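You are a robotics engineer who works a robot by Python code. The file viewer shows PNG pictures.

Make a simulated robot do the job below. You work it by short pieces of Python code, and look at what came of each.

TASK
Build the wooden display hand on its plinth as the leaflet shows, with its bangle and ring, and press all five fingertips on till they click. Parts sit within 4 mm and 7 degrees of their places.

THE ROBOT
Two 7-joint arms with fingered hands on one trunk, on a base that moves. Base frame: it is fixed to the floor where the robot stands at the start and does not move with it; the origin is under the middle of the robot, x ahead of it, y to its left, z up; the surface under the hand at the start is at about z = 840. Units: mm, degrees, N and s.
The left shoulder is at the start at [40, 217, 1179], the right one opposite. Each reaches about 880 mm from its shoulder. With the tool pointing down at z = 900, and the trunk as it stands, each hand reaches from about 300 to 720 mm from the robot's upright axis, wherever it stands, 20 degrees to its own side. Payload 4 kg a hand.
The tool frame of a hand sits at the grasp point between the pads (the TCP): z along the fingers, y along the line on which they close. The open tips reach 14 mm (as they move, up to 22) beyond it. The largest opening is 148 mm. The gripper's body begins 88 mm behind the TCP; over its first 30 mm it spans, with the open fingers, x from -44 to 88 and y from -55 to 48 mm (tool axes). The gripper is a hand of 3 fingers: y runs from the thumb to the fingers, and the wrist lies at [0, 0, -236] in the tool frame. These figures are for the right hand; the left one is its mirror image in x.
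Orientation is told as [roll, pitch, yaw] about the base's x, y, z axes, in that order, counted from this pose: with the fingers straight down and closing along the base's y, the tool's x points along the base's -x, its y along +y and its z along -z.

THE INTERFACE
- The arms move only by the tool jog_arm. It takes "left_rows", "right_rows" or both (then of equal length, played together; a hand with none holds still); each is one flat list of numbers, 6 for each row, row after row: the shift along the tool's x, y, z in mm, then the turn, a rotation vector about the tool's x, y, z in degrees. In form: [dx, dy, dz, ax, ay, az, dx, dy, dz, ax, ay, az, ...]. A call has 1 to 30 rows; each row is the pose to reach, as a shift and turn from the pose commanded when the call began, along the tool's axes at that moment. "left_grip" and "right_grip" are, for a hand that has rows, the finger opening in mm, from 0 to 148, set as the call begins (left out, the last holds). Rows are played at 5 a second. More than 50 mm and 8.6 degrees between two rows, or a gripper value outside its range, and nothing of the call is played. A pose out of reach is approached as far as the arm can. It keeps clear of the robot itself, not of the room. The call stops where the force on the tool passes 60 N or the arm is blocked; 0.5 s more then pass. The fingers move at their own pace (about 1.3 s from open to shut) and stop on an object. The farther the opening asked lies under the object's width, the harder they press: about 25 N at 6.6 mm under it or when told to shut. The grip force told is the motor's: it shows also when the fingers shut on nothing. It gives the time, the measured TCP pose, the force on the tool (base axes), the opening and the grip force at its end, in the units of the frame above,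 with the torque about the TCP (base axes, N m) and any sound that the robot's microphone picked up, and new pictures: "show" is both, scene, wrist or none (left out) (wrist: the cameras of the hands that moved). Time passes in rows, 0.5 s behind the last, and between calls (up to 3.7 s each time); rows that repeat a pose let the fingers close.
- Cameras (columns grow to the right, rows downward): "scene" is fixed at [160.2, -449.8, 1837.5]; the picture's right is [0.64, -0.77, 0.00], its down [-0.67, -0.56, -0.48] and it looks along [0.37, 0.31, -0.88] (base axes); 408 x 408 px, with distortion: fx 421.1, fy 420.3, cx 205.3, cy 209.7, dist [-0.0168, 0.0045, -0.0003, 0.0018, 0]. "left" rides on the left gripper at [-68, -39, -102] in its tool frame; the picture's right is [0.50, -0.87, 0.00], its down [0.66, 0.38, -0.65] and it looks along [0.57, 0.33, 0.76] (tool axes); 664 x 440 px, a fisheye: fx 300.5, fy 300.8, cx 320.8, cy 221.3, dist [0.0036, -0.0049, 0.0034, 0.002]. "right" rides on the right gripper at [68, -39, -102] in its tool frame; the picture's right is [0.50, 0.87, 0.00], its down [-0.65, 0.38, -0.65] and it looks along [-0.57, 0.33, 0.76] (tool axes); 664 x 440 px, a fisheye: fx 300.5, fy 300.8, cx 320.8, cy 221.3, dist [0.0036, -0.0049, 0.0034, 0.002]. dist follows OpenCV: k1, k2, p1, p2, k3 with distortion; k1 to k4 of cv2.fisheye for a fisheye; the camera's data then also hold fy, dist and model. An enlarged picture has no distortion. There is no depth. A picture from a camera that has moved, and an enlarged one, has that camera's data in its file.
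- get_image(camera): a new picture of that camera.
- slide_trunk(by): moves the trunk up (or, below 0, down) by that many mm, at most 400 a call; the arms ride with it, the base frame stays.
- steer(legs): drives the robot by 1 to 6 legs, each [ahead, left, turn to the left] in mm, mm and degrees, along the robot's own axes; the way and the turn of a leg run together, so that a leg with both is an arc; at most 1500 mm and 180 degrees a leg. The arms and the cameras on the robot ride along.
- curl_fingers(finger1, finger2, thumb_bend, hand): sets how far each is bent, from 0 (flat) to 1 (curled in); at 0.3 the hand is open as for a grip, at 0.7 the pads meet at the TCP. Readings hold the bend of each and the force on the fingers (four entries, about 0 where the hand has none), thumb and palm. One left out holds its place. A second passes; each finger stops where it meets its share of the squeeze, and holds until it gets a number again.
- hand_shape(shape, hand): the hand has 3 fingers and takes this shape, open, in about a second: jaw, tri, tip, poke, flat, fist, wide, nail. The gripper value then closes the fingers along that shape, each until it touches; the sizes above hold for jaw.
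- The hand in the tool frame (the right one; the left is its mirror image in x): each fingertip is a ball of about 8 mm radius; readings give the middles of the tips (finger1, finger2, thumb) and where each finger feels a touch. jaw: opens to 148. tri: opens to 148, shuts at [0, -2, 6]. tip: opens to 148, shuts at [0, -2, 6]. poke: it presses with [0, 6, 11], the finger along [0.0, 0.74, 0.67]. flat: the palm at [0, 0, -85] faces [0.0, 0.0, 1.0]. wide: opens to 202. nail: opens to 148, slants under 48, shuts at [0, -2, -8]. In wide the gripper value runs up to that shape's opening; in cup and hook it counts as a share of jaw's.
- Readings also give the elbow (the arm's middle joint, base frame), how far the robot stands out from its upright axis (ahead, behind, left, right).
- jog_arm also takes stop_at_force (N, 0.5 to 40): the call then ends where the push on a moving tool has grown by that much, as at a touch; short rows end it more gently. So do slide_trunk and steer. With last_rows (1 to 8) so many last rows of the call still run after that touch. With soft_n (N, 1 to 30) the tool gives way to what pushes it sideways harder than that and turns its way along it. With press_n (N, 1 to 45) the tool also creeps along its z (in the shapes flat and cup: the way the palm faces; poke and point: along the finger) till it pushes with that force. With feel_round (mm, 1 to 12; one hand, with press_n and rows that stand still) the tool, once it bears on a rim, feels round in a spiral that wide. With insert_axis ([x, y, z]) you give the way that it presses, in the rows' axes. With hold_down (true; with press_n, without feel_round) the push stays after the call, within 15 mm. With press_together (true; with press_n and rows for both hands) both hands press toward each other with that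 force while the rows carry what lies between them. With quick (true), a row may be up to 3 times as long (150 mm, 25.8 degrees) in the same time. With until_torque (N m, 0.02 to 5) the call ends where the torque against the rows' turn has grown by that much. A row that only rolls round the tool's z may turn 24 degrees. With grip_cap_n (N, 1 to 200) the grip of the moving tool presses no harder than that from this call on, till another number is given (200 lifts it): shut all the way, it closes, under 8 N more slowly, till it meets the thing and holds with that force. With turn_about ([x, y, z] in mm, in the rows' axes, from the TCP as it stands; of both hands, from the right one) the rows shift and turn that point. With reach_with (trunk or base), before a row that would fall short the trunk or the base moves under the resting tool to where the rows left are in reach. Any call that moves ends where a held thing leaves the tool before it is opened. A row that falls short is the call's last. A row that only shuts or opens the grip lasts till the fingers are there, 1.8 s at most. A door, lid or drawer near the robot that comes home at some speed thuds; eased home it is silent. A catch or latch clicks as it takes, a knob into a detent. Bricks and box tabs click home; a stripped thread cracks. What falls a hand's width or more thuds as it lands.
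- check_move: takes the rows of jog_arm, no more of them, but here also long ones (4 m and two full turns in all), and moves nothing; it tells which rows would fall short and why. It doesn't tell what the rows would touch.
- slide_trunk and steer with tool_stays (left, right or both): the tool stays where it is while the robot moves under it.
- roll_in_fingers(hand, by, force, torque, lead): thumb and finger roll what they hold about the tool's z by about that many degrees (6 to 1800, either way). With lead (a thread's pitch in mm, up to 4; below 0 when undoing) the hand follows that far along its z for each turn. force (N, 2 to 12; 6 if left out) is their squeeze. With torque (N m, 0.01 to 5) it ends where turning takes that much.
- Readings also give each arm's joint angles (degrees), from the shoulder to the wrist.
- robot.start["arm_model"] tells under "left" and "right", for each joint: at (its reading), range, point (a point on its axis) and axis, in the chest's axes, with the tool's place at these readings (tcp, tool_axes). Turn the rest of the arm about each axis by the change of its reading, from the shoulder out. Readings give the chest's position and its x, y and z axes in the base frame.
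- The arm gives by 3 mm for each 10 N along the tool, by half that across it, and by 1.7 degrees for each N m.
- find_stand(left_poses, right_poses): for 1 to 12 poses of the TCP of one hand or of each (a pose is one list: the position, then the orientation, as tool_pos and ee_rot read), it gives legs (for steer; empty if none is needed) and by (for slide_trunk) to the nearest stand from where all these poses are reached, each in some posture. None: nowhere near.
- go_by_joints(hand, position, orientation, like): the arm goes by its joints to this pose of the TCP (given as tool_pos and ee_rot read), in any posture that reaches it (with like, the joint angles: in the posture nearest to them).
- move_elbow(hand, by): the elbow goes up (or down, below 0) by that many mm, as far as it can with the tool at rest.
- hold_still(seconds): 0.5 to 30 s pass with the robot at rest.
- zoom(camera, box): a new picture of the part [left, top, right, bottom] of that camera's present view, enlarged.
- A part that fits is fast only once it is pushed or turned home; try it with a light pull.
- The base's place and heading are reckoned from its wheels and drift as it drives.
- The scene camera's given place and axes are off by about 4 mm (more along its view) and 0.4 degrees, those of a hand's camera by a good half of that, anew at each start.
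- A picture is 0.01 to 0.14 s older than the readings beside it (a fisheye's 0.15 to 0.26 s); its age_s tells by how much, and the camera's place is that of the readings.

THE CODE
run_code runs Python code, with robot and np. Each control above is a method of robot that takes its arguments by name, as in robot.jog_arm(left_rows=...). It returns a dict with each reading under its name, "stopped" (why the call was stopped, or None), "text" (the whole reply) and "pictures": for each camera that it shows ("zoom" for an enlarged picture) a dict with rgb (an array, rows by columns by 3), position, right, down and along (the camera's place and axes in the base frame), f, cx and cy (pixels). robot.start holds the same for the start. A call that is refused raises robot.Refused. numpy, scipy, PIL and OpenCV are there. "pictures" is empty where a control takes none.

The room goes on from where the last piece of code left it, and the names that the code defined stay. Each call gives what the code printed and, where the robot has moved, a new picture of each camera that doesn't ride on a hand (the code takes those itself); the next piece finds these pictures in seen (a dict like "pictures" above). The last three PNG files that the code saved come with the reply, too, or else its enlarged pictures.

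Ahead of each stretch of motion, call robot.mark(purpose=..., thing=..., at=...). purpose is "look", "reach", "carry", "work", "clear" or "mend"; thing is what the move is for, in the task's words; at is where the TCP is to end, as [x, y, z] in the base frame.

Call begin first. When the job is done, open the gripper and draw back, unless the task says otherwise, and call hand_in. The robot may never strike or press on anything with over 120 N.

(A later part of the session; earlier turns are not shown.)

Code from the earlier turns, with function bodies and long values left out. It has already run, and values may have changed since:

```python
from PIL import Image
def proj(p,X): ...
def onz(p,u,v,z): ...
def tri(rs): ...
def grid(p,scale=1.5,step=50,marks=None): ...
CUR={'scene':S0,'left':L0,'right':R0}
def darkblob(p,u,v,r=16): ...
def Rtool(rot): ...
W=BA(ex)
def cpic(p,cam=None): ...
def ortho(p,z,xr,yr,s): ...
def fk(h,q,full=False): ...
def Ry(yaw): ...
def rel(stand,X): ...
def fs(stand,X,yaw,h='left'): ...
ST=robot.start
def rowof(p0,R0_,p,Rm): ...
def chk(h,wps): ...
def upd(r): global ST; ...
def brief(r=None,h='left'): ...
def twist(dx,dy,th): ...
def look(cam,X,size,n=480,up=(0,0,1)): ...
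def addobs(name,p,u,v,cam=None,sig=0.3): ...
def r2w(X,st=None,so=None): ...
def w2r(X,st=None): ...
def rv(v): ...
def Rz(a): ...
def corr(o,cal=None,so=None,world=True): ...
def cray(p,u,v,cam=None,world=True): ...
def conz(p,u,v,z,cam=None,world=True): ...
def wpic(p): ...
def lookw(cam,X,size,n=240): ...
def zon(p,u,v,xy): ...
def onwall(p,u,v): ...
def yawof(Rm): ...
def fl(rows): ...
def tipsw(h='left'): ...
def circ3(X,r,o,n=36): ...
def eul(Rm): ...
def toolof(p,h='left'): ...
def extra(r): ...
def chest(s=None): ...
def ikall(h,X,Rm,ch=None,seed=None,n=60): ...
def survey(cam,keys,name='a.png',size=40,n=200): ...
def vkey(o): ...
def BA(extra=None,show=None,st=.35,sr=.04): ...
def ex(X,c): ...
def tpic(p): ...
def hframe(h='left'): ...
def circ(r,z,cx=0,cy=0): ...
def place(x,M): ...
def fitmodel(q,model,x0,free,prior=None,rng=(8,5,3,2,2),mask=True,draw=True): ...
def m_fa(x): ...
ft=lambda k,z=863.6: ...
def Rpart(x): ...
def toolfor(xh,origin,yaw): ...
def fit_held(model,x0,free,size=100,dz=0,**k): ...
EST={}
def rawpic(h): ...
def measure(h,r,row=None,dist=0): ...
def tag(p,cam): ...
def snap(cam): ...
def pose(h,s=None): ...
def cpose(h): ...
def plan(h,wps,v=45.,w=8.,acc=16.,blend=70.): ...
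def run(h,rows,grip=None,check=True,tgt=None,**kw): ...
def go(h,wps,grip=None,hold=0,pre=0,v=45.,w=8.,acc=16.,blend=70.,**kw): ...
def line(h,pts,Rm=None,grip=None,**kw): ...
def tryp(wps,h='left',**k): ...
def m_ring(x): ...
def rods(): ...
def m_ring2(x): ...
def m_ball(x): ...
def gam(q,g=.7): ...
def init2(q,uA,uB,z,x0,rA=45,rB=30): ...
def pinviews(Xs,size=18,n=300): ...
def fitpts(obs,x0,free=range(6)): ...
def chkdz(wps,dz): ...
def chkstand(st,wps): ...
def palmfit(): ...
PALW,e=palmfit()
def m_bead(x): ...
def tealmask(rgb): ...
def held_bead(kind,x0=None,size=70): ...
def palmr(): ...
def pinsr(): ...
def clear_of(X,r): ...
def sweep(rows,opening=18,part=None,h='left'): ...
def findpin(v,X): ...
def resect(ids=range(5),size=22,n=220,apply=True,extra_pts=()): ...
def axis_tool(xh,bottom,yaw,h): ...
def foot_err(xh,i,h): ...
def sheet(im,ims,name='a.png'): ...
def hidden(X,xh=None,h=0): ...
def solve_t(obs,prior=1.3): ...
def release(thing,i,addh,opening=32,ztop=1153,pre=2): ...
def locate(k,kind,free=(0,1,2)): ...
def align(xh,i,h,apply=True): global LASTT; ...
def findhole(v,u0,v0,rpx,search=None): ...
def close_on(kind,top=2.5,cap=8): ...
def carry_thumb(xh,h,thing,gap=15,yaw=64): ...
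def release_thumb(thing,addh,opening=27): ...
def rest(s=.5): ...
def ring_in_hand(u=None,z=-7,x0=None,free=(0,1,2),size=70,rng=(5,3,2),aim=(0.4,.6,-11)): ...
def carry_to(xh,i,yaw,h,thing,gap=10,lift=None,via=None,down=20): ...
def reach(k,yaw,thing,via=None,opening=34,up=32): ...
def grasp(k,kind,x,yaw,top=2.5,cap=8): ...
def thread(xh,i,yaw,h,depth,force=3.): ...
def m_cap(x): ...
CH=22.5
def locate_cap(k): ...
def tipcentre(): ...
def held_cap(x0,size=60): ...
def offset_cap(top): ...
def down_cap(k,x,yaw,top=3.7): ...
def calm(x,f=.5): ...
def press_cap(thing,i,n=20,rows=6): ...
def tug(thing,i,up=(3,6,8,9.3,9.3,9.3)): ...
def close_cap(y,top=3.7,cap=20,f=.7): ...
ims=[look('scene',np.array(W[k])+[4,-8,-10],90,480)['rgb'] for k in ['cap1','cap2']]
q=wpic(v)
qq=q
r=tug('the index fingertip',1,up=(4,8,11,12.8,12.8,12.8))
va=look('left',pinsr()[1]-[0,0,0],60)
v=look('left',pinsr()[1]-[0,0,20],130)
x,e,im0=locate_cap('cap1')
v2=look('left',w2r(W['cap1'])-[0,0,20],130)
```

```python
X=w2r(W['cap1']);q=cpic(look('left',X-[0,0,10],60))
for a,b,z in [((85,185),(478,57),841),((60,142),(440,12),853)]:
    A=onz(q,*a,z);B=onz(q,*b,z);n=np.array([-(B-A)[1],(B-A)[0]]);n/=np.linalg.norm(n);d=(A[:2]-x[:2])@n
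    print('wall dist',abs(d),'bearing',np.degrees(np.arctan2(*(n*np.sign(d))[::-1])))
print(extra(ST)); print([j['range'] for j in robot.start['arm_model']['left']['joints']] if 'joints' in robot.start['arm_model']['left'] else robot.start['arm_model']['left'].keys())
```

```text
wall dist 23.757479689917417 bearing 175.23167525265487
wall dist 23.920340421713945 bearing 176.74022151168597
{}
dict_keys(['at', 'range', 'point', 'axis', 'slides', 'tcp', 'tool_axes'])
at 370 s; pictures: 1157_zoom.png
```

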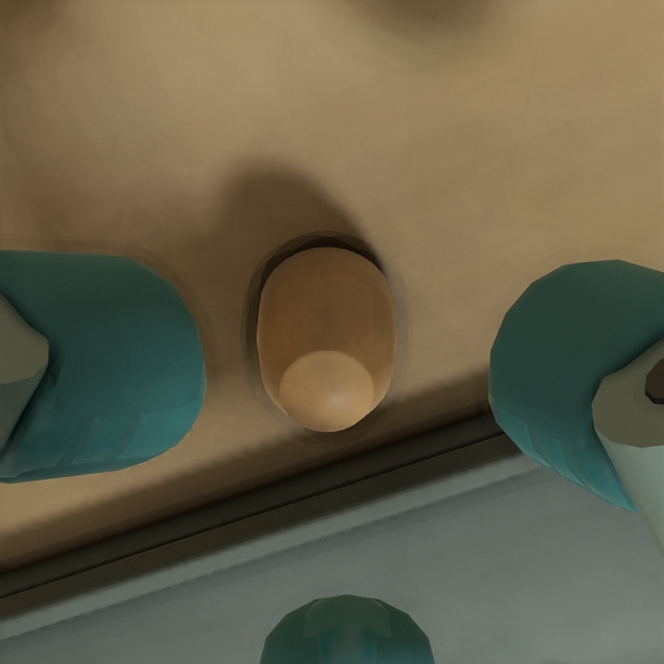

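```python
print(robot.start['arm_model']['left']['range'])
yaw=-34;c=x[:2]-Rz(yaw)[:2,:2]@[.4,.6]+[.6,0];zt=x[2]-2.8
go('left',[([c[0],c[1],zt+19],yaw+4),([c[0],c[1],zt+10],yaw),([c[0],c[1],zt],yaw)],v=40,w=8,acc=8,blend=6,hold=3,grip=25)
y,e,im=offset_cap(2.8)
p,H=hframe();v2=look('left',p-[0,0,12],90)
Image.fromarray(np.concatenate([im,v2['rgb']],1)).save('a.png')
print(ST['left_finger forces'],ST['left_fingertips'],ST.get('left_mean force'))
```

```text
[[-66.0, 170.0], [-23.0, 147.0], [-147.0, 147.0], [2.0, 144.0], [-164.0, 164.0], [-164.0, 164.0], [-172.0, 172.0]]
t 373.0 stop None n 13 tcp [654.79  20.15 860.95] [  0.13  -0.17 -34.11] inn [-0.61 -1.71  0.39] F [1.1, 0.4, -0.6] w 24.4 gf 0.0 q [89, 73, -105, 74, -112, 88, -120] 
cap in hand frame [-0.65  0.71  1.91] e 0.26
[0.0, 0.0, 0.1, 0.0, 0.0, 0.0] [[-18.4, 10.3, 5.8], [17.8, 9.5, 5.3], [0.4, -20.2, 6.2]] [0.11, -0.21, -0.12]
at 373 s; pictures: scene, a.png
```

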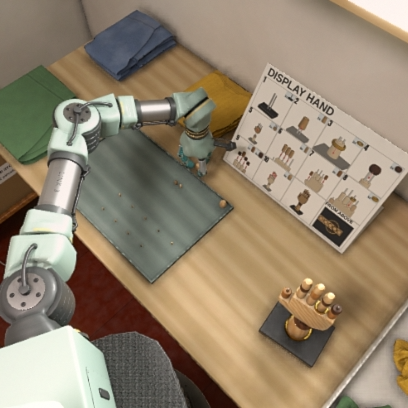

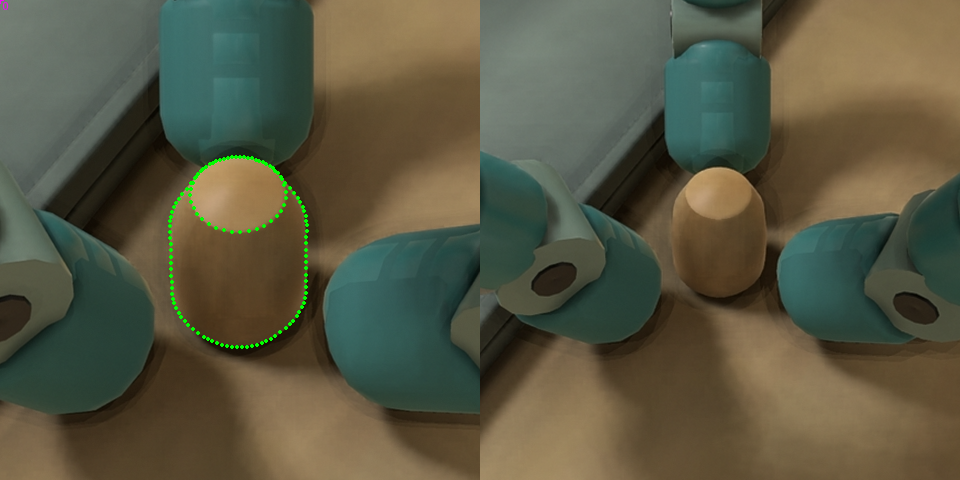

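```python
HC,im2=close_cap(y,top=3.0)
Image.fromarray(im2).save('b.png')
assert ST['left_gripper_width']>10 and min(np.array(ST['left_finger forces'])[[0,1,4]])>5
carry_to(calm(HC),4,4.2,CH,'the fingertip cap onto the little finger',gap=21,down=10)
rest(.5)
HC,im=held_cap(HC); ims=align(HC,4,CH); sheet(im,ims)
```

```text
t 374.1 stop None n 5 tcp [654.05  20.78 859.93] [  0.16  -0.14 -34.05] inn [-0.56  0.46  0.16] F [-0.2, 0.4, -0.1] w 11.9 gf 20.0 q [89, 74, -105, 74, -112, 88, -120] 
[[-12.7, 7.1, 4.7], [11.7, 7.5, 4.4], [-0.4, -10.4, 5.6]] [15.0, 14.8, 0.1, 0.0, 15.1, 0.0]
held [0.05 1.38 2.75 2.19 0.14] e 0.24 tips [ 0.42  2.66 -4.9  13.06]
sweep (np.float64(7.3), (18, 14)) 19
t 379.8 stop None n 22 tcp [ 453.09 -484.46 1148.8 ] [-1.12 -0.23  3.65] inn [-3.54  1.07  1.33] F [-0.3, 0.8, -0.7] w 12.0 gf 20.1 q [111, 16, -86, 79, -118, 128, -37] 
held [0.15 1.48 3.17 2.39 0.69] e 0.21 tips [ 0.42  2.66 -4.9  13.06]
align [-0.67  0.04  0.2   0.11] pins [4] [0.]
foot [-4.11  1.21 22.75] [ 0.55 -1.26] palm yaw -85.98
at 380 s; pictures: scene, b.png, a.png
```

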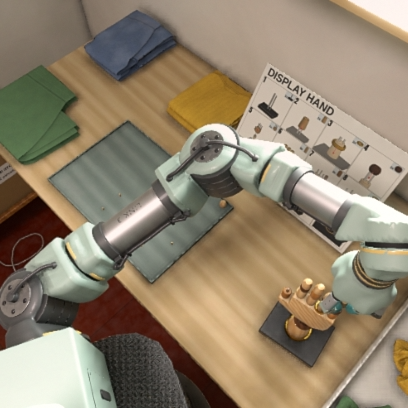

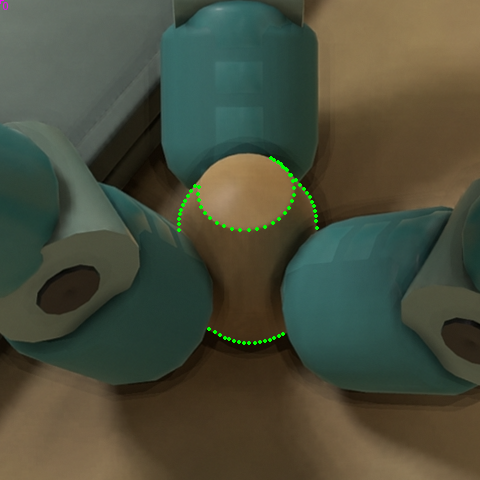

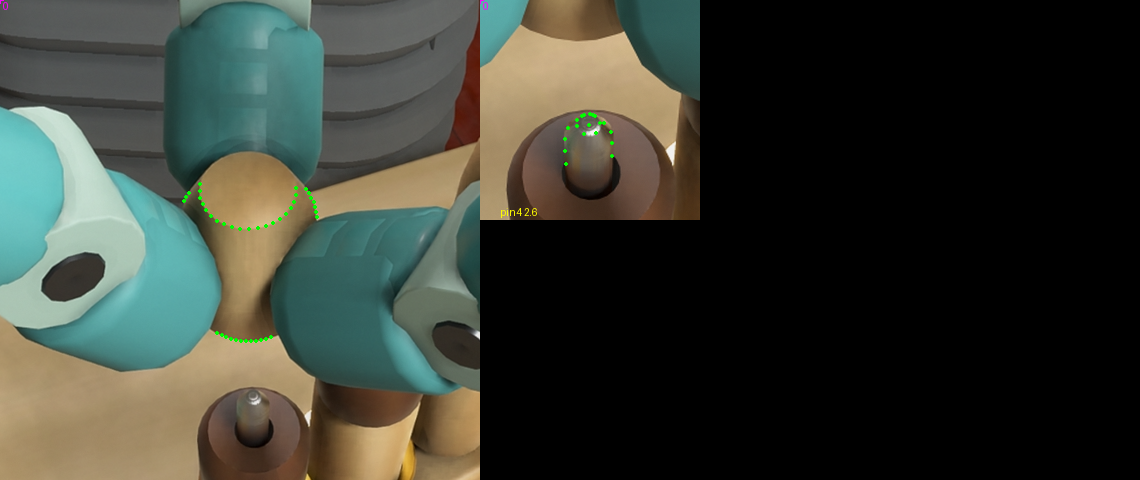

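```python
HC=calm(HC,.8)
t,Rm2=axis_tool(HC,pinsr()[4]+[0,0,14.5],4.1,CH);p,_=pose('left')
line('left',[np.r_[t[:2],p[2]-2],t+[0,0,2],t,t,t,t],Rm2)
rest(.5)
HC,im=held_cap(HC); ims=align(HC,4,CH); sheet(im,ims)
```

```text
t 381.6 stop None n 6 tcp [ 457.14 -485.3  1140.37] [-1.85 -0.55  4.36] inn [ 2.14  0.16 -0.84] F [0.3, 0.3, 0.8] w 12.0 gf 20.0 q [110, 17, -85, 80, -119, 127, -36] 
held [0.14 1.52 3.1  2.38 0.61] e 0.20 tips [ 0.42  2.66 -4.9  13.06]
align [-2.59 -0.2   0.78  0.43] pins [4] [0.01]
foot [-1.55 -0.05 14.7 ] [ 0.11 -0.53] palm yaw -85.55
at 382 s; pictures: scene, a.png
```

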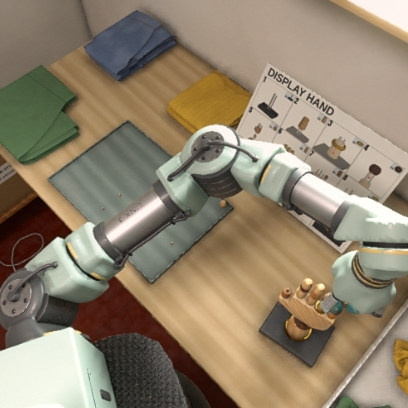

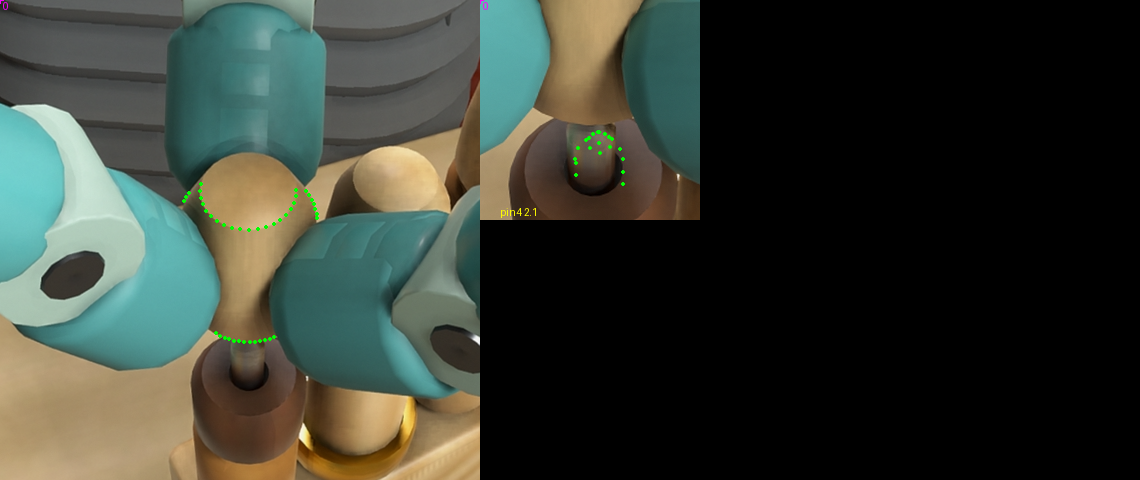

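```python
EST['left']['p']-=LASTT[:3];PALW[5]-=LASTT[3];snap('left')
print('before',foot_err(HC,4,CH))
P4=pinsr()[4];v=look('left',P4,22,440);q=cpic(v)
def m_top(x): return [circ(7.2,0),circ(9,-3),circ(9,-14),circ(7.2,-17)],[circ(7.2,0),circ(3.06,0)]
v=look('left',P4-[0,0,14],36,480);q=gam(cpic(v))
xb,e,m=fitmodel(q,m_top,np.r_[P4-[0,0,9.6],0,0,0],[0,1],rng=(20,12,8,5,3))
print(xb[:3]-P4,e)
Image.fromarray(grid(q,1.5,999,list(m)+[proj(q,P4)])).save('a.png')
```

```text
before (array([ 1.28,  0.16, 13.92]), array([ 0.11, -0.53]))
[ 1.12  0.4  -9.6 ] 0.7359234403619123
at 382 s; pictures: a.png
```

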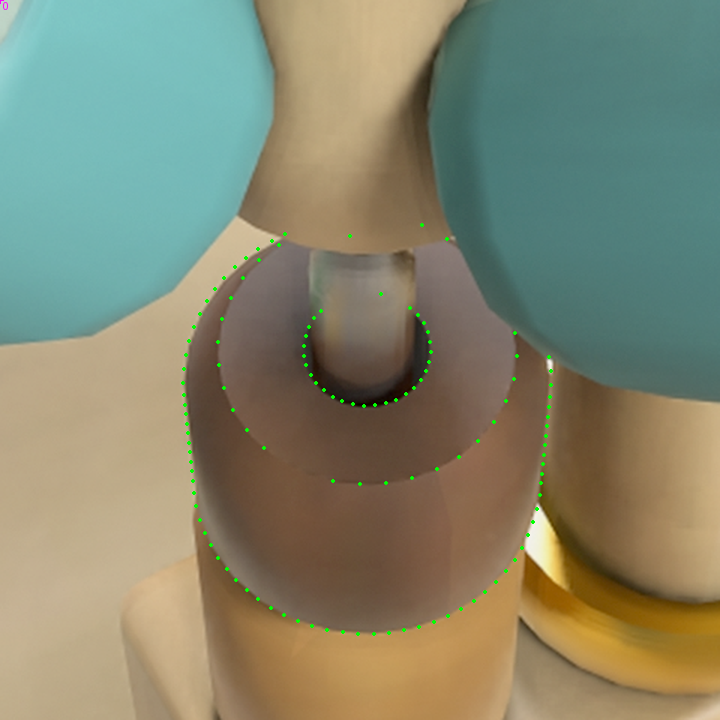

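```python
EST['left']['p']-=[.8,.3,0];snap('left');print(foot_err(HC,4,CH))
HC=calm(HC,.85)
r=thread(HC,4,4.2,CH,10.5)
print(foot_err(HC,4,CH))
v=look('left',pinsr()[4]-[0,0,0],60);Image.fromarray(v['rgb']).resize((720,720)).save('a.png')
```

```text
(array([ 0.48, -0.14, 13.92]), array([ 0.11, -0.53]))
t 384.4 stop stopped in row 8 (left hand): the force on the tool changed by as much as was asked; the commanded pose now lies on the row's line, as far along as the tool got n 8 tcp [ 457.48 -486.15 1120.2 ] [-1.84 -0.5   4.37] inn [0. 0. 0.] F [0.9, 0.3, -1.7] w 11.3 gf 20.3 q [107, 17, -84, 82, -121, 127, -34] {'stopped in row 8 (left hand)': "the force on the tool changed by as much as was asked; the commanded pose now lies on the row's line, as far along as the tool got"}
(array([ 1.08, -0.72, -6.04]), array([ 0.03, -0.19]))
at 385 s; pictures: scene, a.png
```

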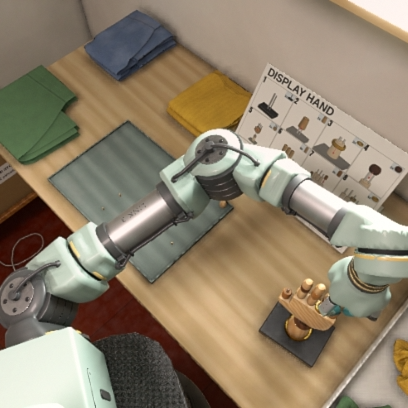

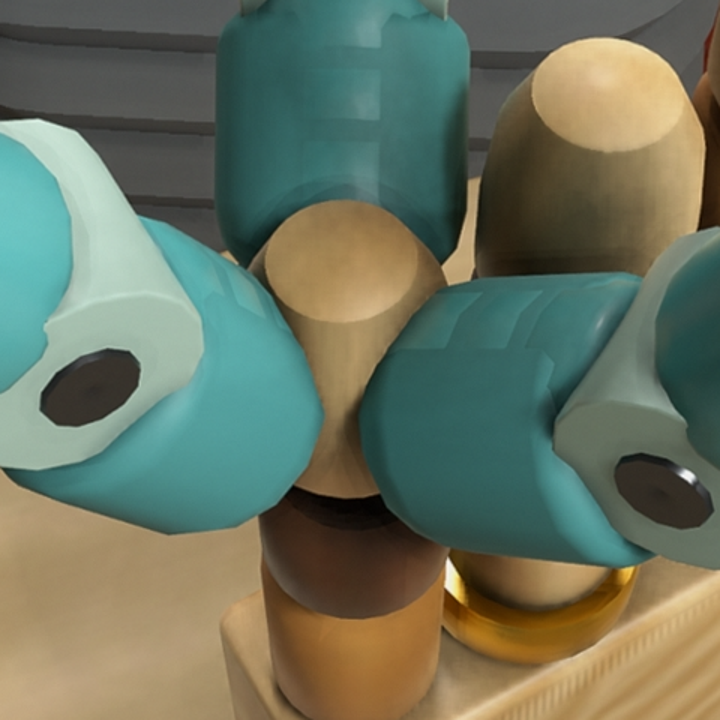

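```python
print(ST['left_fingertips'],ST['left_finger forces'],ST['left_touch'],ST['left_bend'],ST['left_torque'])
H2,im=held_cap(HC);print(foot_err(H2,4,CH))
Image.fromarray(im).resize((720,720)).save('a.png')
```

```text
[[-9.7, 6.2, 4.2], [10.3, 5.8, 3.8], [-0.2, -9.3, 6.0]] [16.3, 16.4, 0.1, 0.0, 16.5, 0.1] [[-7.9, 4.3, 5.0], [7.7, 5.6, 5.4], [0.2, -7.0, 5.4]] [0.69, 0.69, 0.68] [-0.03, 0.01, -0.04]
held [0.2  0.95 3.34 2.87 0.49] e 0.06 tips [-0.21  1.61 -4.67 10.92]
(array([ 1.22, -1.08, -5.78]), array([ 0.07, -1.03]))
at 385 s; pictures: a.png
```

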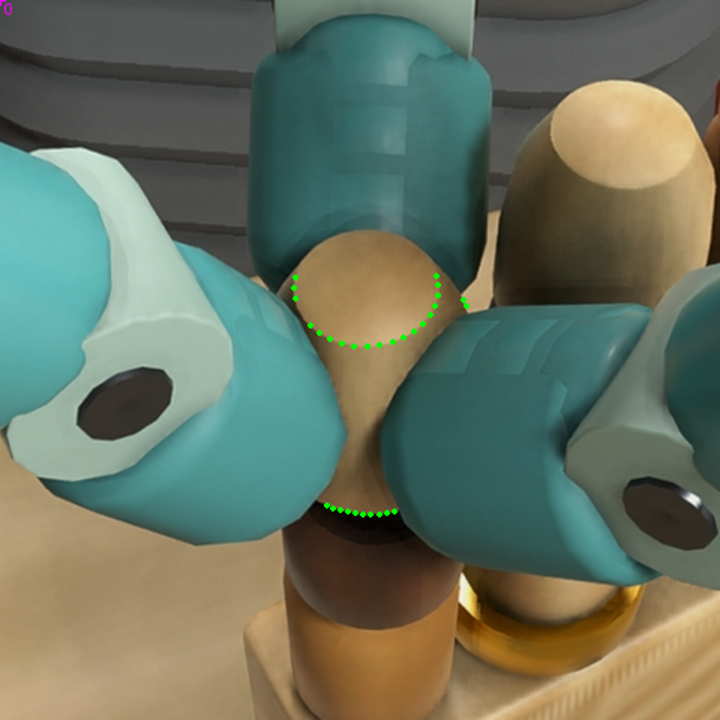

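```python
r=press_cap('the little fingertip',4)
print(ST['left_fingertips'],ST['left_finger forces'])
v=look('left',pinsr()[4]-[0,0,0],60);Image.fromarray(v['rgb']).resize((720,720)).save('a.png')
```

```text
t 386.0 stop None n 6 tcp [ 457.48 -485.23 1114.26] [-2.36 -0.81  4.27] inn [0. 0. 0.] F [0.5, -2.1, 19.5] w 11.6 gf 20.3 q [106, 18, -83, 83, -122, 125, -33] {'heard': 'snap'}
t: 386.0
 ['heard: snap'] [0.07, -1.04, 10.04] (array([  1.2 ,   0.02, -12.  ]), array([-0.32,  0.31]))
[[-9.5, 4.5, 4.9], [10.3, 5.8, 3.8], [-0.2, -9.3, 6.0]] [19.3, 19.6, 0.0, 0.1, 22.3, 0.0]
at 386 s; pictures: scene, a.png
```

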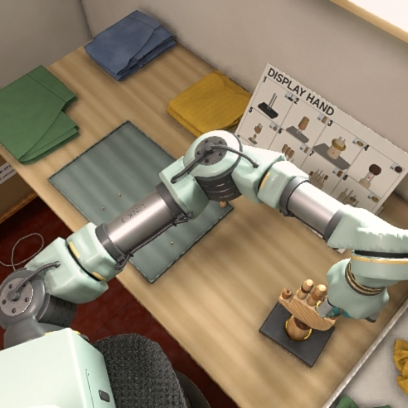

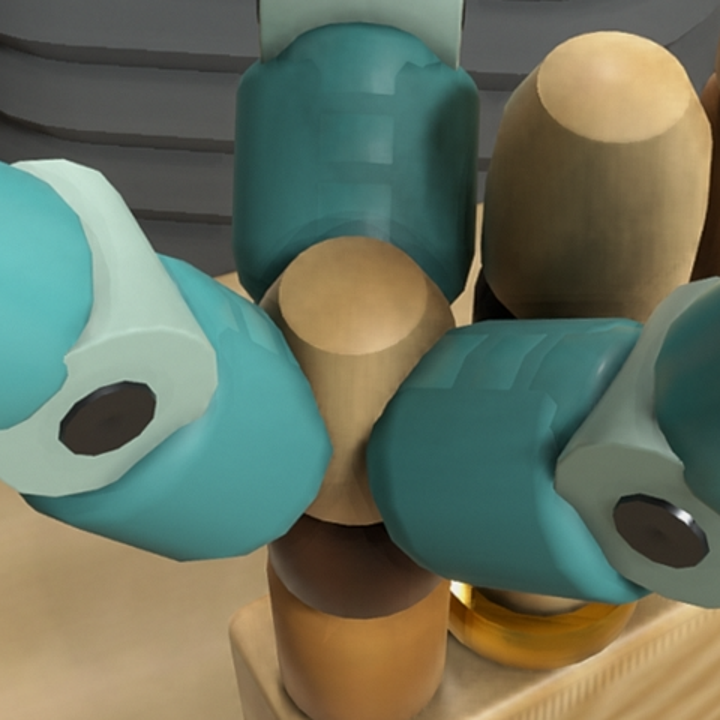

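```python
r=tug('the little fingertip',4,up=(4,8,11,12.6,12.6,12.6))
va=look('left',pinsr()[4]-[0,0,0],60)
Image.fromarray(va['rgb']).save('a.png')
assert r['left_force'][2]<-.5 or r['left_mean force'][2]<-.5
v=release('the little fingertip',4,CH,opening=27,pre=3,ztop=1168)
v=look('left',pinsr()[4]-[0,0,10],130)
reach('cap2',27,'the fingertip cap for the thumb',opening=32,up=30)
rest(.5)
x,e,im0=locate_cap('cap2')
v2=look('left',w2r(W['cap2'])-[0,0,20],130)
Image.fromarray(np.concatenate([np.concatenate([va['rgb'],v['rgb']],1),np.concatenate([im0,v2['rgb']],1)],0)).save('a.png')
```

```text
t 387.3 None F [-0.5, 0.1, -1.0] mean [0.12, 0.4, -0.87] tcp [ 458.42 -484.36 1116.67] {"left joints allow a turn about the tool's z of": [140.0, -230.0]} (array([ 2.  ,  1.03, -9.57]), array([ 0.11, -0.09]))
t 390.1 stop None n 8 tcp [ 458.03 -484.01 1168.03] [-0.31 -0.07  4.25] inn [-0.65  0.57  0.05] F [-0.4, 0.4, 1.3] w 26.9 gf 0.1 q [114, 15, -87, 75, -118, 131, -41] 
sweep (np.float64(15.0), (1, 0)) 15
t 394.4 stop None n 17 tcp [ 602.23 -114.36  898.83] [-0.35 -0.07 26.9 ] inn [-1.29 -2.71 -0.86] F [0.6, 0.3, 0.5] w 32.4 gf 0.0 q [87, 69, -93, 96, -123, 100, -37] 
located [ 603.19 -111.13  869.6 ] [-0.2   0.79  0.  ] e 0.27 free z [-0.04  0.78  0.31] e 0.26
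at 395 s; pictures: scene, a.png
```

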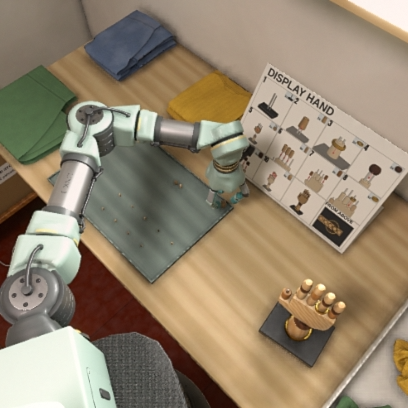

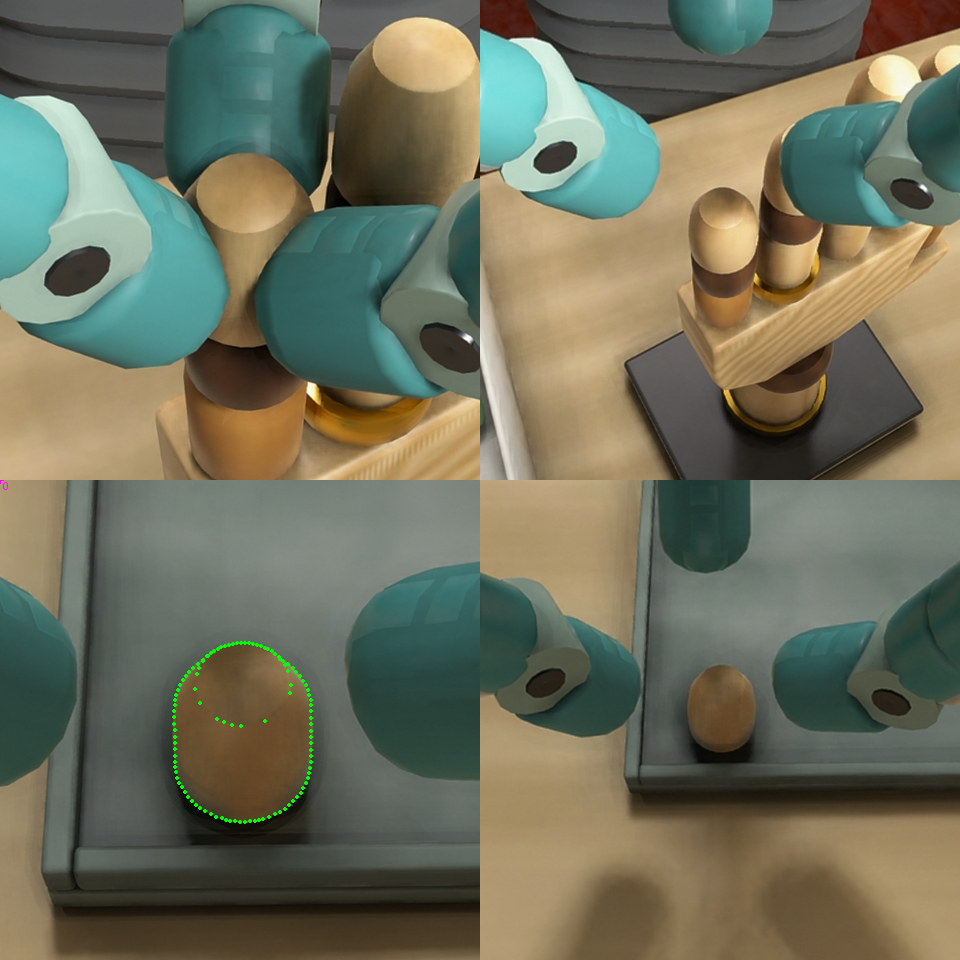

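```python
yaw=27;c=x[:2]-Rz(yaw)[:2,:2]@[.3,.6];zt=x[2]-.7
go('left',[([c[0],c[1],zt+17],yaw),([c[0],c[1],zt],yaw)],v=14,acc=8,blend=8,hold=4,grip=26)
y,e,im=offset_cap(.7)
p,H=hframe();v2=look('left',p-[0,0,12],90)
Image.fromarray(np.concatenate([im,v2['rgb']],1)).save('a.png')
print(ST['left_finger forces'],ST['left_fingertips'],ST.get('left_mean force'))
```

```text
t 396.6 stop None n 8 tcp [ 603.51 -111.61  869.3 ] [ 0.21  0.17 26.88] inn [0.65 0.38 0.82] F [0.9, 0.1, -1.3] w 25.8 gf 0.0 q [83, 68, -94, 94, -122, 96, -36] 
cap in hand frame [-0.17  0.64  0.45] e 0.26
[0.0, 0.0, 0.0, 0.0, 0.0, 0.0] [[-17.5, 10.0, 5.9], [18.7, 11.0, 5.3], [0.6, -21.3, 6.2]] [0.16, -0.11, -0.15]
at 397 s; pictures: scene, a.png
```

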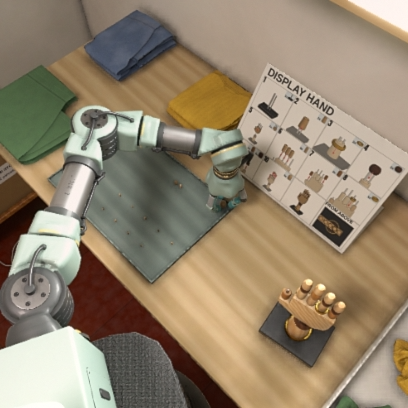

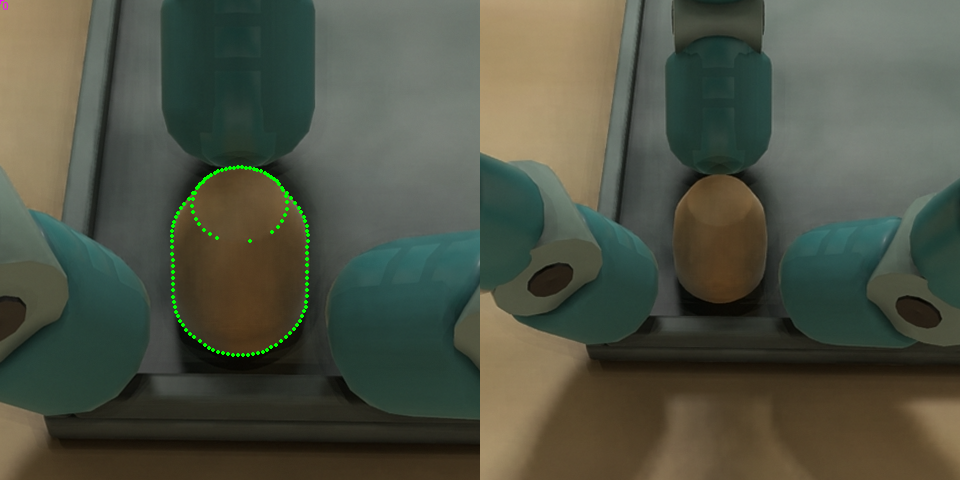

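```python
HC,im2=close_cap(y,top=1.5,cap=15)
print(ST['left_touch'],ST.get('left_mean force'))
Image.fromarray(im2).resize((720,720)).save('a.png')
```

```text
t 398.1 stop None n 5 tcp [ 603.16 -111.76  867.83] [ 0.25  0.2  26.87] inn [-0.1  -0.06 -1.  ] F [0.4, 0.3, 1.2] w 14.1 gf 15.1 q [83, 68, -94, 94, -122, 96, -36] 
[[-11.6, 6.6, 5.3], [13.3, 6.9, 5.1], [-0.6, -11.8, 5.1]] [12.8, 12.6, 0.0, 0.0, 12.3, 0.0]
held [-0.52  1.96  2.36 -0.76 -0.18] e 0.22 tips [-0.91  1.59 -5.17 13.48]
[[-7.1, 4.9, 5.6], [7.9, 4.9, 6.1], [0.3, -6.8, 4.9]] [0.09, -0.14, 0.44]
at 398 s; pictures: scene, a.png
```

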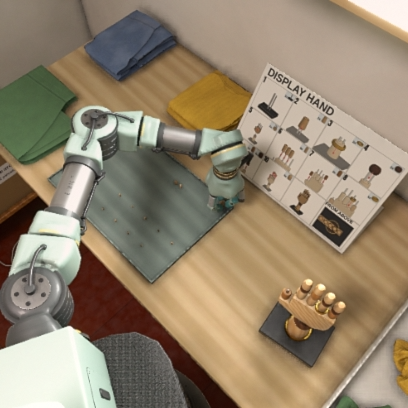

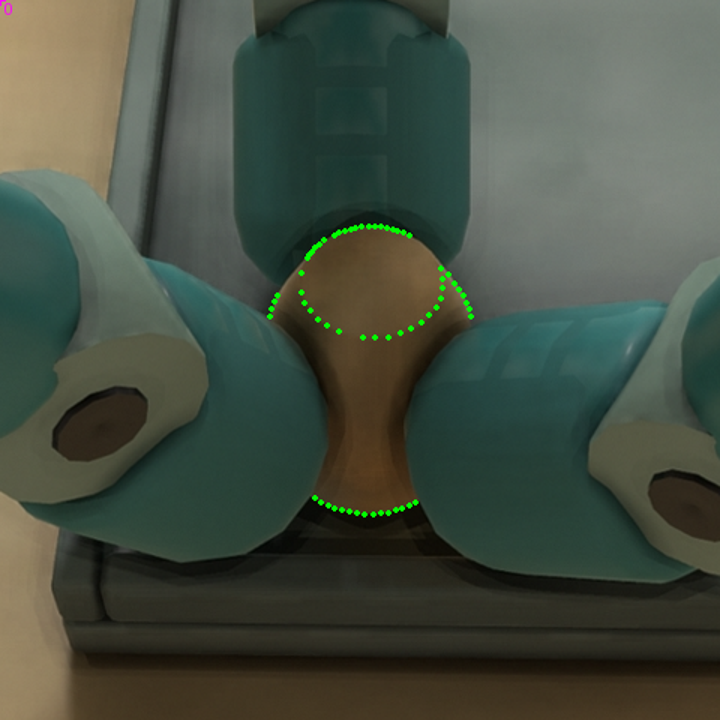

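```python
def leaned(x,deg=3.):
    ft=place(x,np.array([[0,0,-CH]]))[0];y=x.copy();y[3:5]+=np.array([.5,-.866])*deg;y[:3]+=ft-place(y,np.array([[0,0,-CH]]))[0];return y
eo=-Rz(palmr()[5])[:,0]
HL=leaned(calm(HC))
t,Rm2=axis_tool(HL,pinsr()[0]+eo*7+[0,0,22],64.2,CH);p,R_=pose('left');y0=yawof(R_)
print(t,eul(Rm2),'tool z',Rm2[:,2],'eo',eo)
wp=[(p+[0,0,130],y0+(64-y0)*.1),(t+eo*80+[0,0,14],64.2),(t+eo*6+[0,0,8],Rm2),(t,Rm2)];bl=[90,50,10]
rows=plan('left',wp,blend=bl,acc=12);s=sweep(rows,18,CH-HC[2]);print('sweep',s,len(rows));assert s[0]>5
robot.mark(purpose='carry',thing='the fingertip cap onto the thumb',at=[float(a) for a in (t-eo*7-[0,0,28])])
go('left',wp,blend=bl,hold=2,acc=12)
rest(.5)
HC,im=held_cap(HC); ims=align(HC,0,CH); sheet(im,ims)
Image.fromarray(CUR['left']['rgb']).save('b.png')
```

```text
[ 451.44 -385.06 1086.31] [-1.12  2.69 64.17] tool z [-0.   -0.05 -1.  ] eo [-0.07  1.   -0.  ]
sweep (np.float64(10.2), (13, 0)) 14
t 402.3 stop None n 16 tcp [ 451.92 -384.2  1087.14] [-1.27  2.6  64.31] inn [0.56 1.   0.95] F [0.0, -0.6, 0.1] w 14.1 gf 14.7 q [99, 34, -75, 104, -126, 131, 30] 
held [-0.78  2.    1.64 -1.2  -0.03] e 0.25 tips [-0.32  1.24 -5.2  13.07]
align [ 0.86  0.04 -0.27  0.25] pins [0] [0.]
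foot [ 1.3   7.56 21.44] [-1.07  3.4 ] palm yaw -85.73
at 403 s; pictures: scene, a.png, b.png
```

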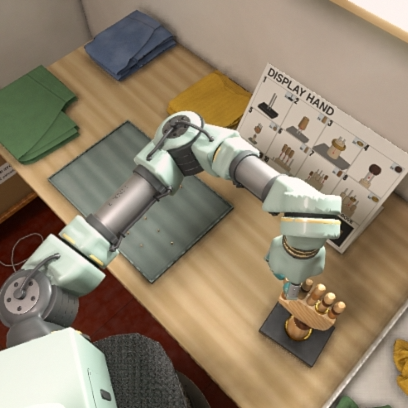

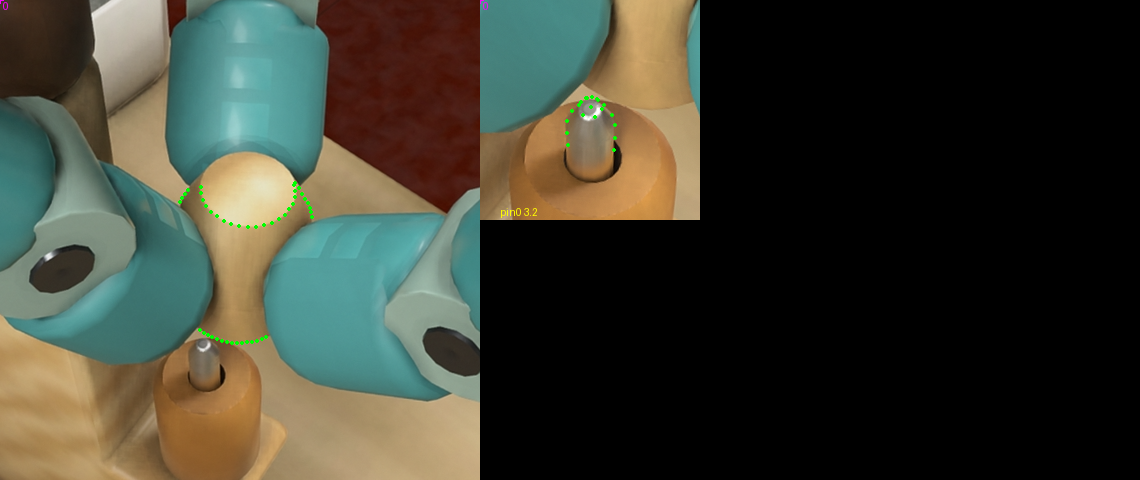

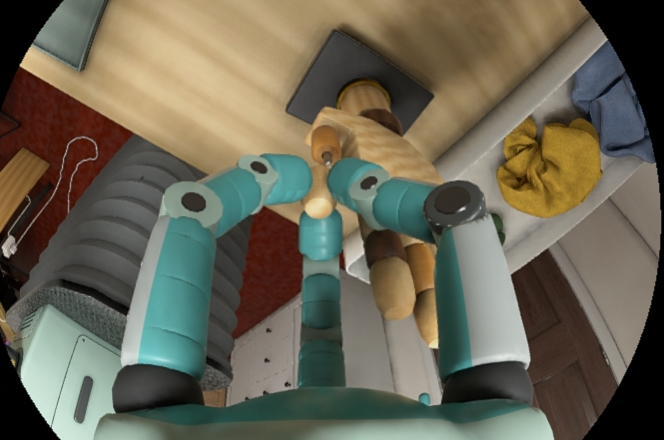

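```python
HL=leaned(calm(HC),2.7)
t,Rm2=axis_tool(HL,pinsr()[0]+[0,0,18],64.3,CH);p,_=pose('left')
line('left',[(p+t)/2,t,t,t,t],Rm2)
rest(.5);print(ST['left_mean force'],ST['left_finger forces'])
HC,im=held_cap(HC); ims=align(HC,0,CH); sheet(im,ims)
Image.fromarray(CUR['left']['rgb']).save('b.png')
```

```text
t 403.9 stop None n 5 tcp [ 451.44 -391.77 1082.9 ] [-0.7   2.25 64.42] inn [-0.88  0.22 -0.32] F [0.0, 0.0, 0.0] w 14.1 gf 15.4 q [99, 32, -76, 103, -126, 131, 30] 
[0.47, 0.05, 0.03] [13.2, 13.4, 0.1, 0.0, 12.9, 0.1]
held [-0.89  2.06  1.48 -1.03  0.04] e 0.24 tips [-0.32  1.24 -5.2  13.07]
align [ 0.11 -0.02 -0.03  0.03] pins [0] [0.]
foot [-0.59  0.04 17.62] [-0.57  2.82] palm yaw -85.70
at 404 s; pictures: scene, a.png, b.png
```

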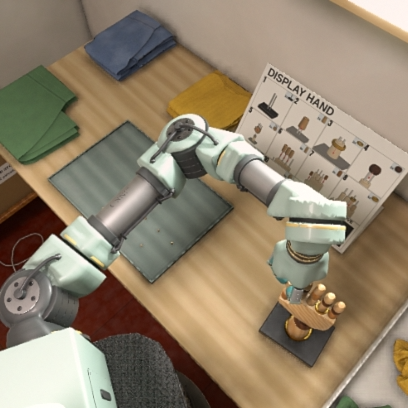

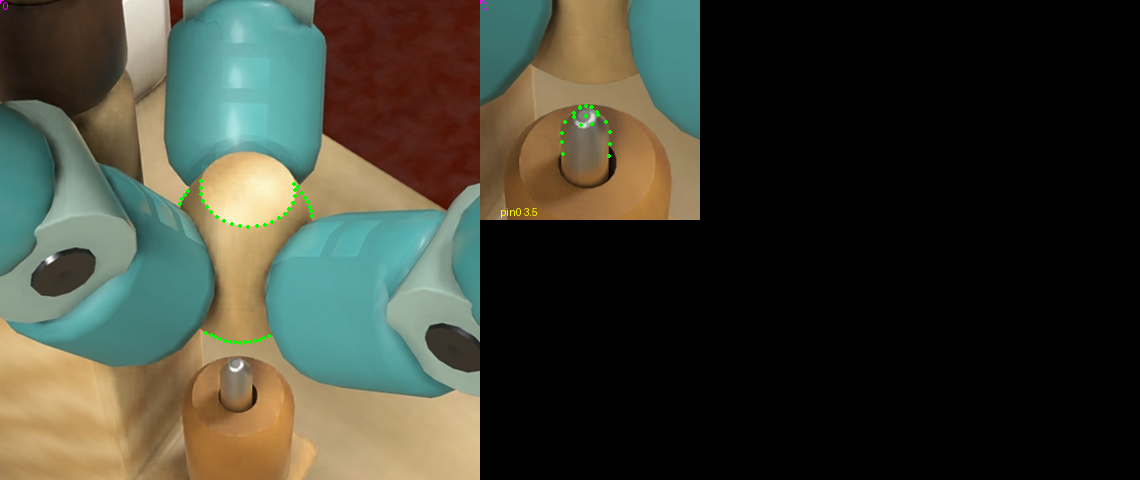

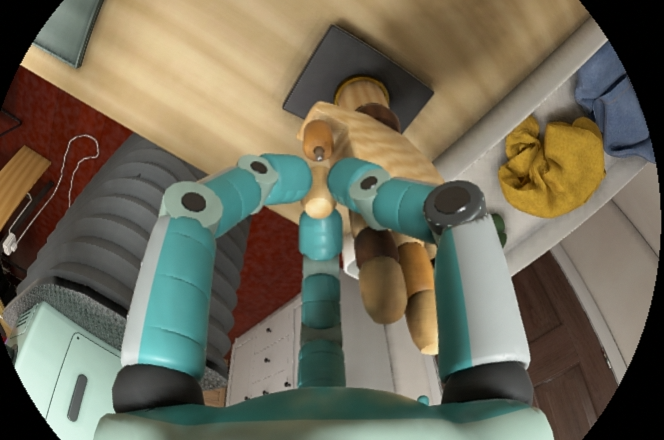

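```python
HL=leaned(calm(HC,.6),2.6)
r=thread(HL,0,64.3,CH,10.5)
print(foot_err(HC,0,CH),ST['left_finger forces'],ST['left_touch'])
v=look('left',pinsr()[0]-[0,0,0],60);Image.fromarray(v['rgb']).resize((720,720)).save('a.png')
Image.fromarray(CUR['left']['rgb']).save('b.png')
```

```text
t 406.6 stop stopped in row 8 (left hand): the force on the tool changed by as much as was asked; the commanded pose now lies on the row's line, as far along as the tool got n 8 tcp [ 451.85 -391.44 1061.94] [-0.54  2.32 64.38] inn [0. 0. 0.] F [-0.3, -0.3, -1.6] w 13.8 gf 14.9 q [96, 33, -76, 104, -127, 129, 31] {'stopped in row 8 (left hand)': "the force on the tool changed by as much as was asked; the commanded pose now lies on the row's line, as far along as the tool got"}
(array([-0.12,  0.38, -3.23]), array([-0.4 ,  2.81])) [10.0, 10.4, 0.0, 0.1, 9.8, 0.1] [[-8.1, 3.5, 11.2], [6.4, 5.3, 6.5], [-0.4, -7.3, 4.5]]
at 407 s; pictures: scene, a.png, b.png
```

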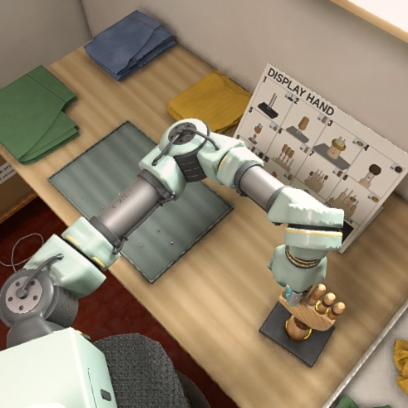

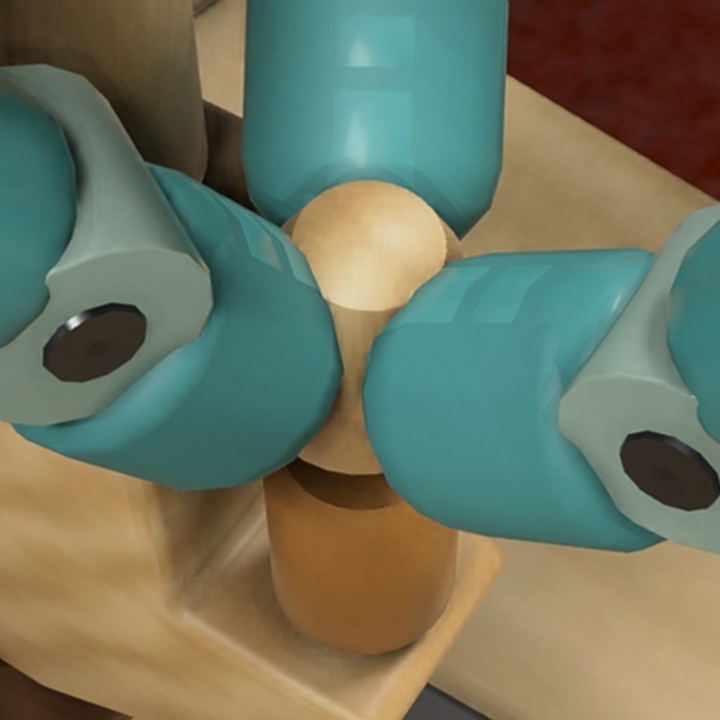

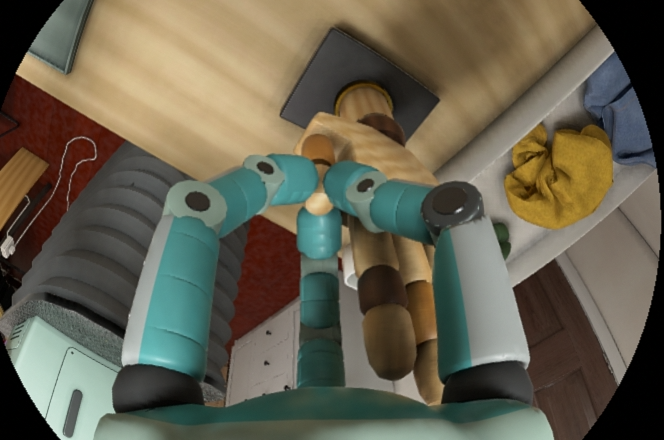

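```python
r=press_cap('the thumb tip',0)
print(ST['left_fingertips'],ST['left_finger forces'],ST['left_touch'],ST['left_torque'])
v=look('left',pinsr()[0]-[0,0,0],60);Image.fromarray(v['rgb']).resize((720,720)).save('a.png')
Image.fromarray(CUR['left']['rgb']).save('b.png')
```

```text
t 408.3 stop None n 6 tcp [ 452.02 -389.26 1051.93] [-0.7   2.55 64.35] inn [0. 0. 0.] F [-0.1, 8.1, 15.8] w 13.0 gf 15.8 q [95, 33, -76, 105, -127, 128, 32] {'heard': 'snap'}
t: 408.3
 ['heard: snap'] [-0.78, 4.6, 9.69] (array([  0.07,   2.45, -13.24]), array([-0.44,  3.08]))
[[-10.9, 4.0, 4.5], [8.1, 8.0, 3.4], [0.1, -7.8, 3.3]] [0.1, 4.7, 0.1, 0.0, 0.9, 0.1] [None, [17.2, 6.2, 1.1], [5.8, -15.0, 2.1]] [0.09, 0.1, -0.03]
at 408 s; pictures: scene, a.png, b.png
```

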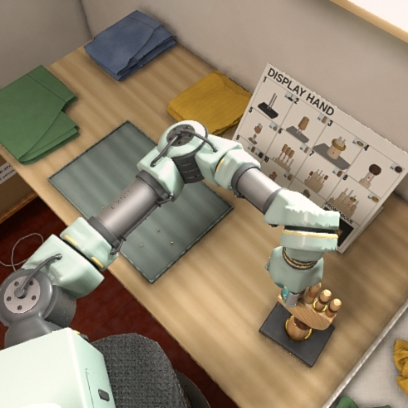

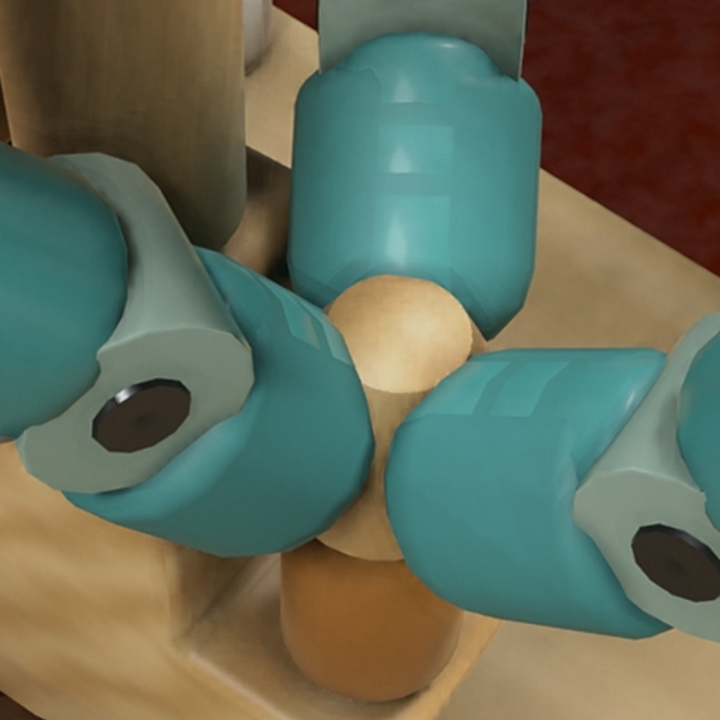

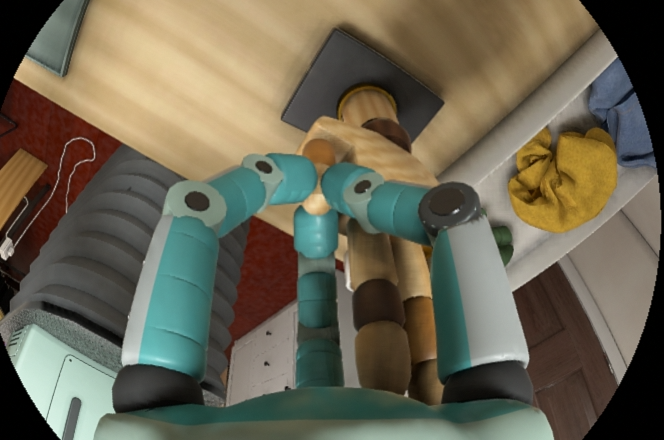

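```python
p,Rm=cpose('left');robot.mark(purpose='work',thing='try the thumb tip with a light pull',at=[float(p[0]),float(p[1]),float(p[2]+4)])
rows=[np.r_[Rm.T@(np.array([0,0,u])+eo*o),0,0,0] for u,o in [(3,1.2),(6.5,1.2),(9.5,.6),(11.3,0),(11.3,0),(11.3,0)]]
r=upd(robot.jog_arm(left_rows=fl(np.array(rows))));measure('left',r)
print('t',r['t'],r['stopped'],'F',r['left_force'],'mean',r.get('left_mean force'),'tcp',pose('left')[0],extra(r),foot_err(HC,0,CH))
print(ST['left_fingertips'],ST['left_finger forces'],ST['left_touch'],ST['left_torque'])
v=look('left',pinsr()[0]-[0,0,0],60);Image.fromarray(v['rgb']).resize((720,720)).save('a.png')
Image.fromarray(CUR['left']['rgb']).save('b.png')
```

```text
t 410.0 None F [-0.4, 0.4, 1.5] mean [-0.29, 0.65, 1.07] tcp [ 451.69 -393.34 1055.46] {"left joints allow a turn about the tool's z of": [210.0, -160.0]} (array([-0.21, -1.49, -9.72]), array([-0.55,  2.72]))
[[-10.6, 4.3, 4.9], [8.7, 7.7, 3.9], [0.1, -7.8, 3.3]] [11.0, 10.3, 0.0, 0.0, 10.6, 0.1] [[-7.4, 3.3, 10.0], [7.8, 4.8, 8.3], [-0.5, -5.6, 4.2]] [0.02, 0.05, -0.02]
at 410 s; pictures: scene, a.png, b.png
```

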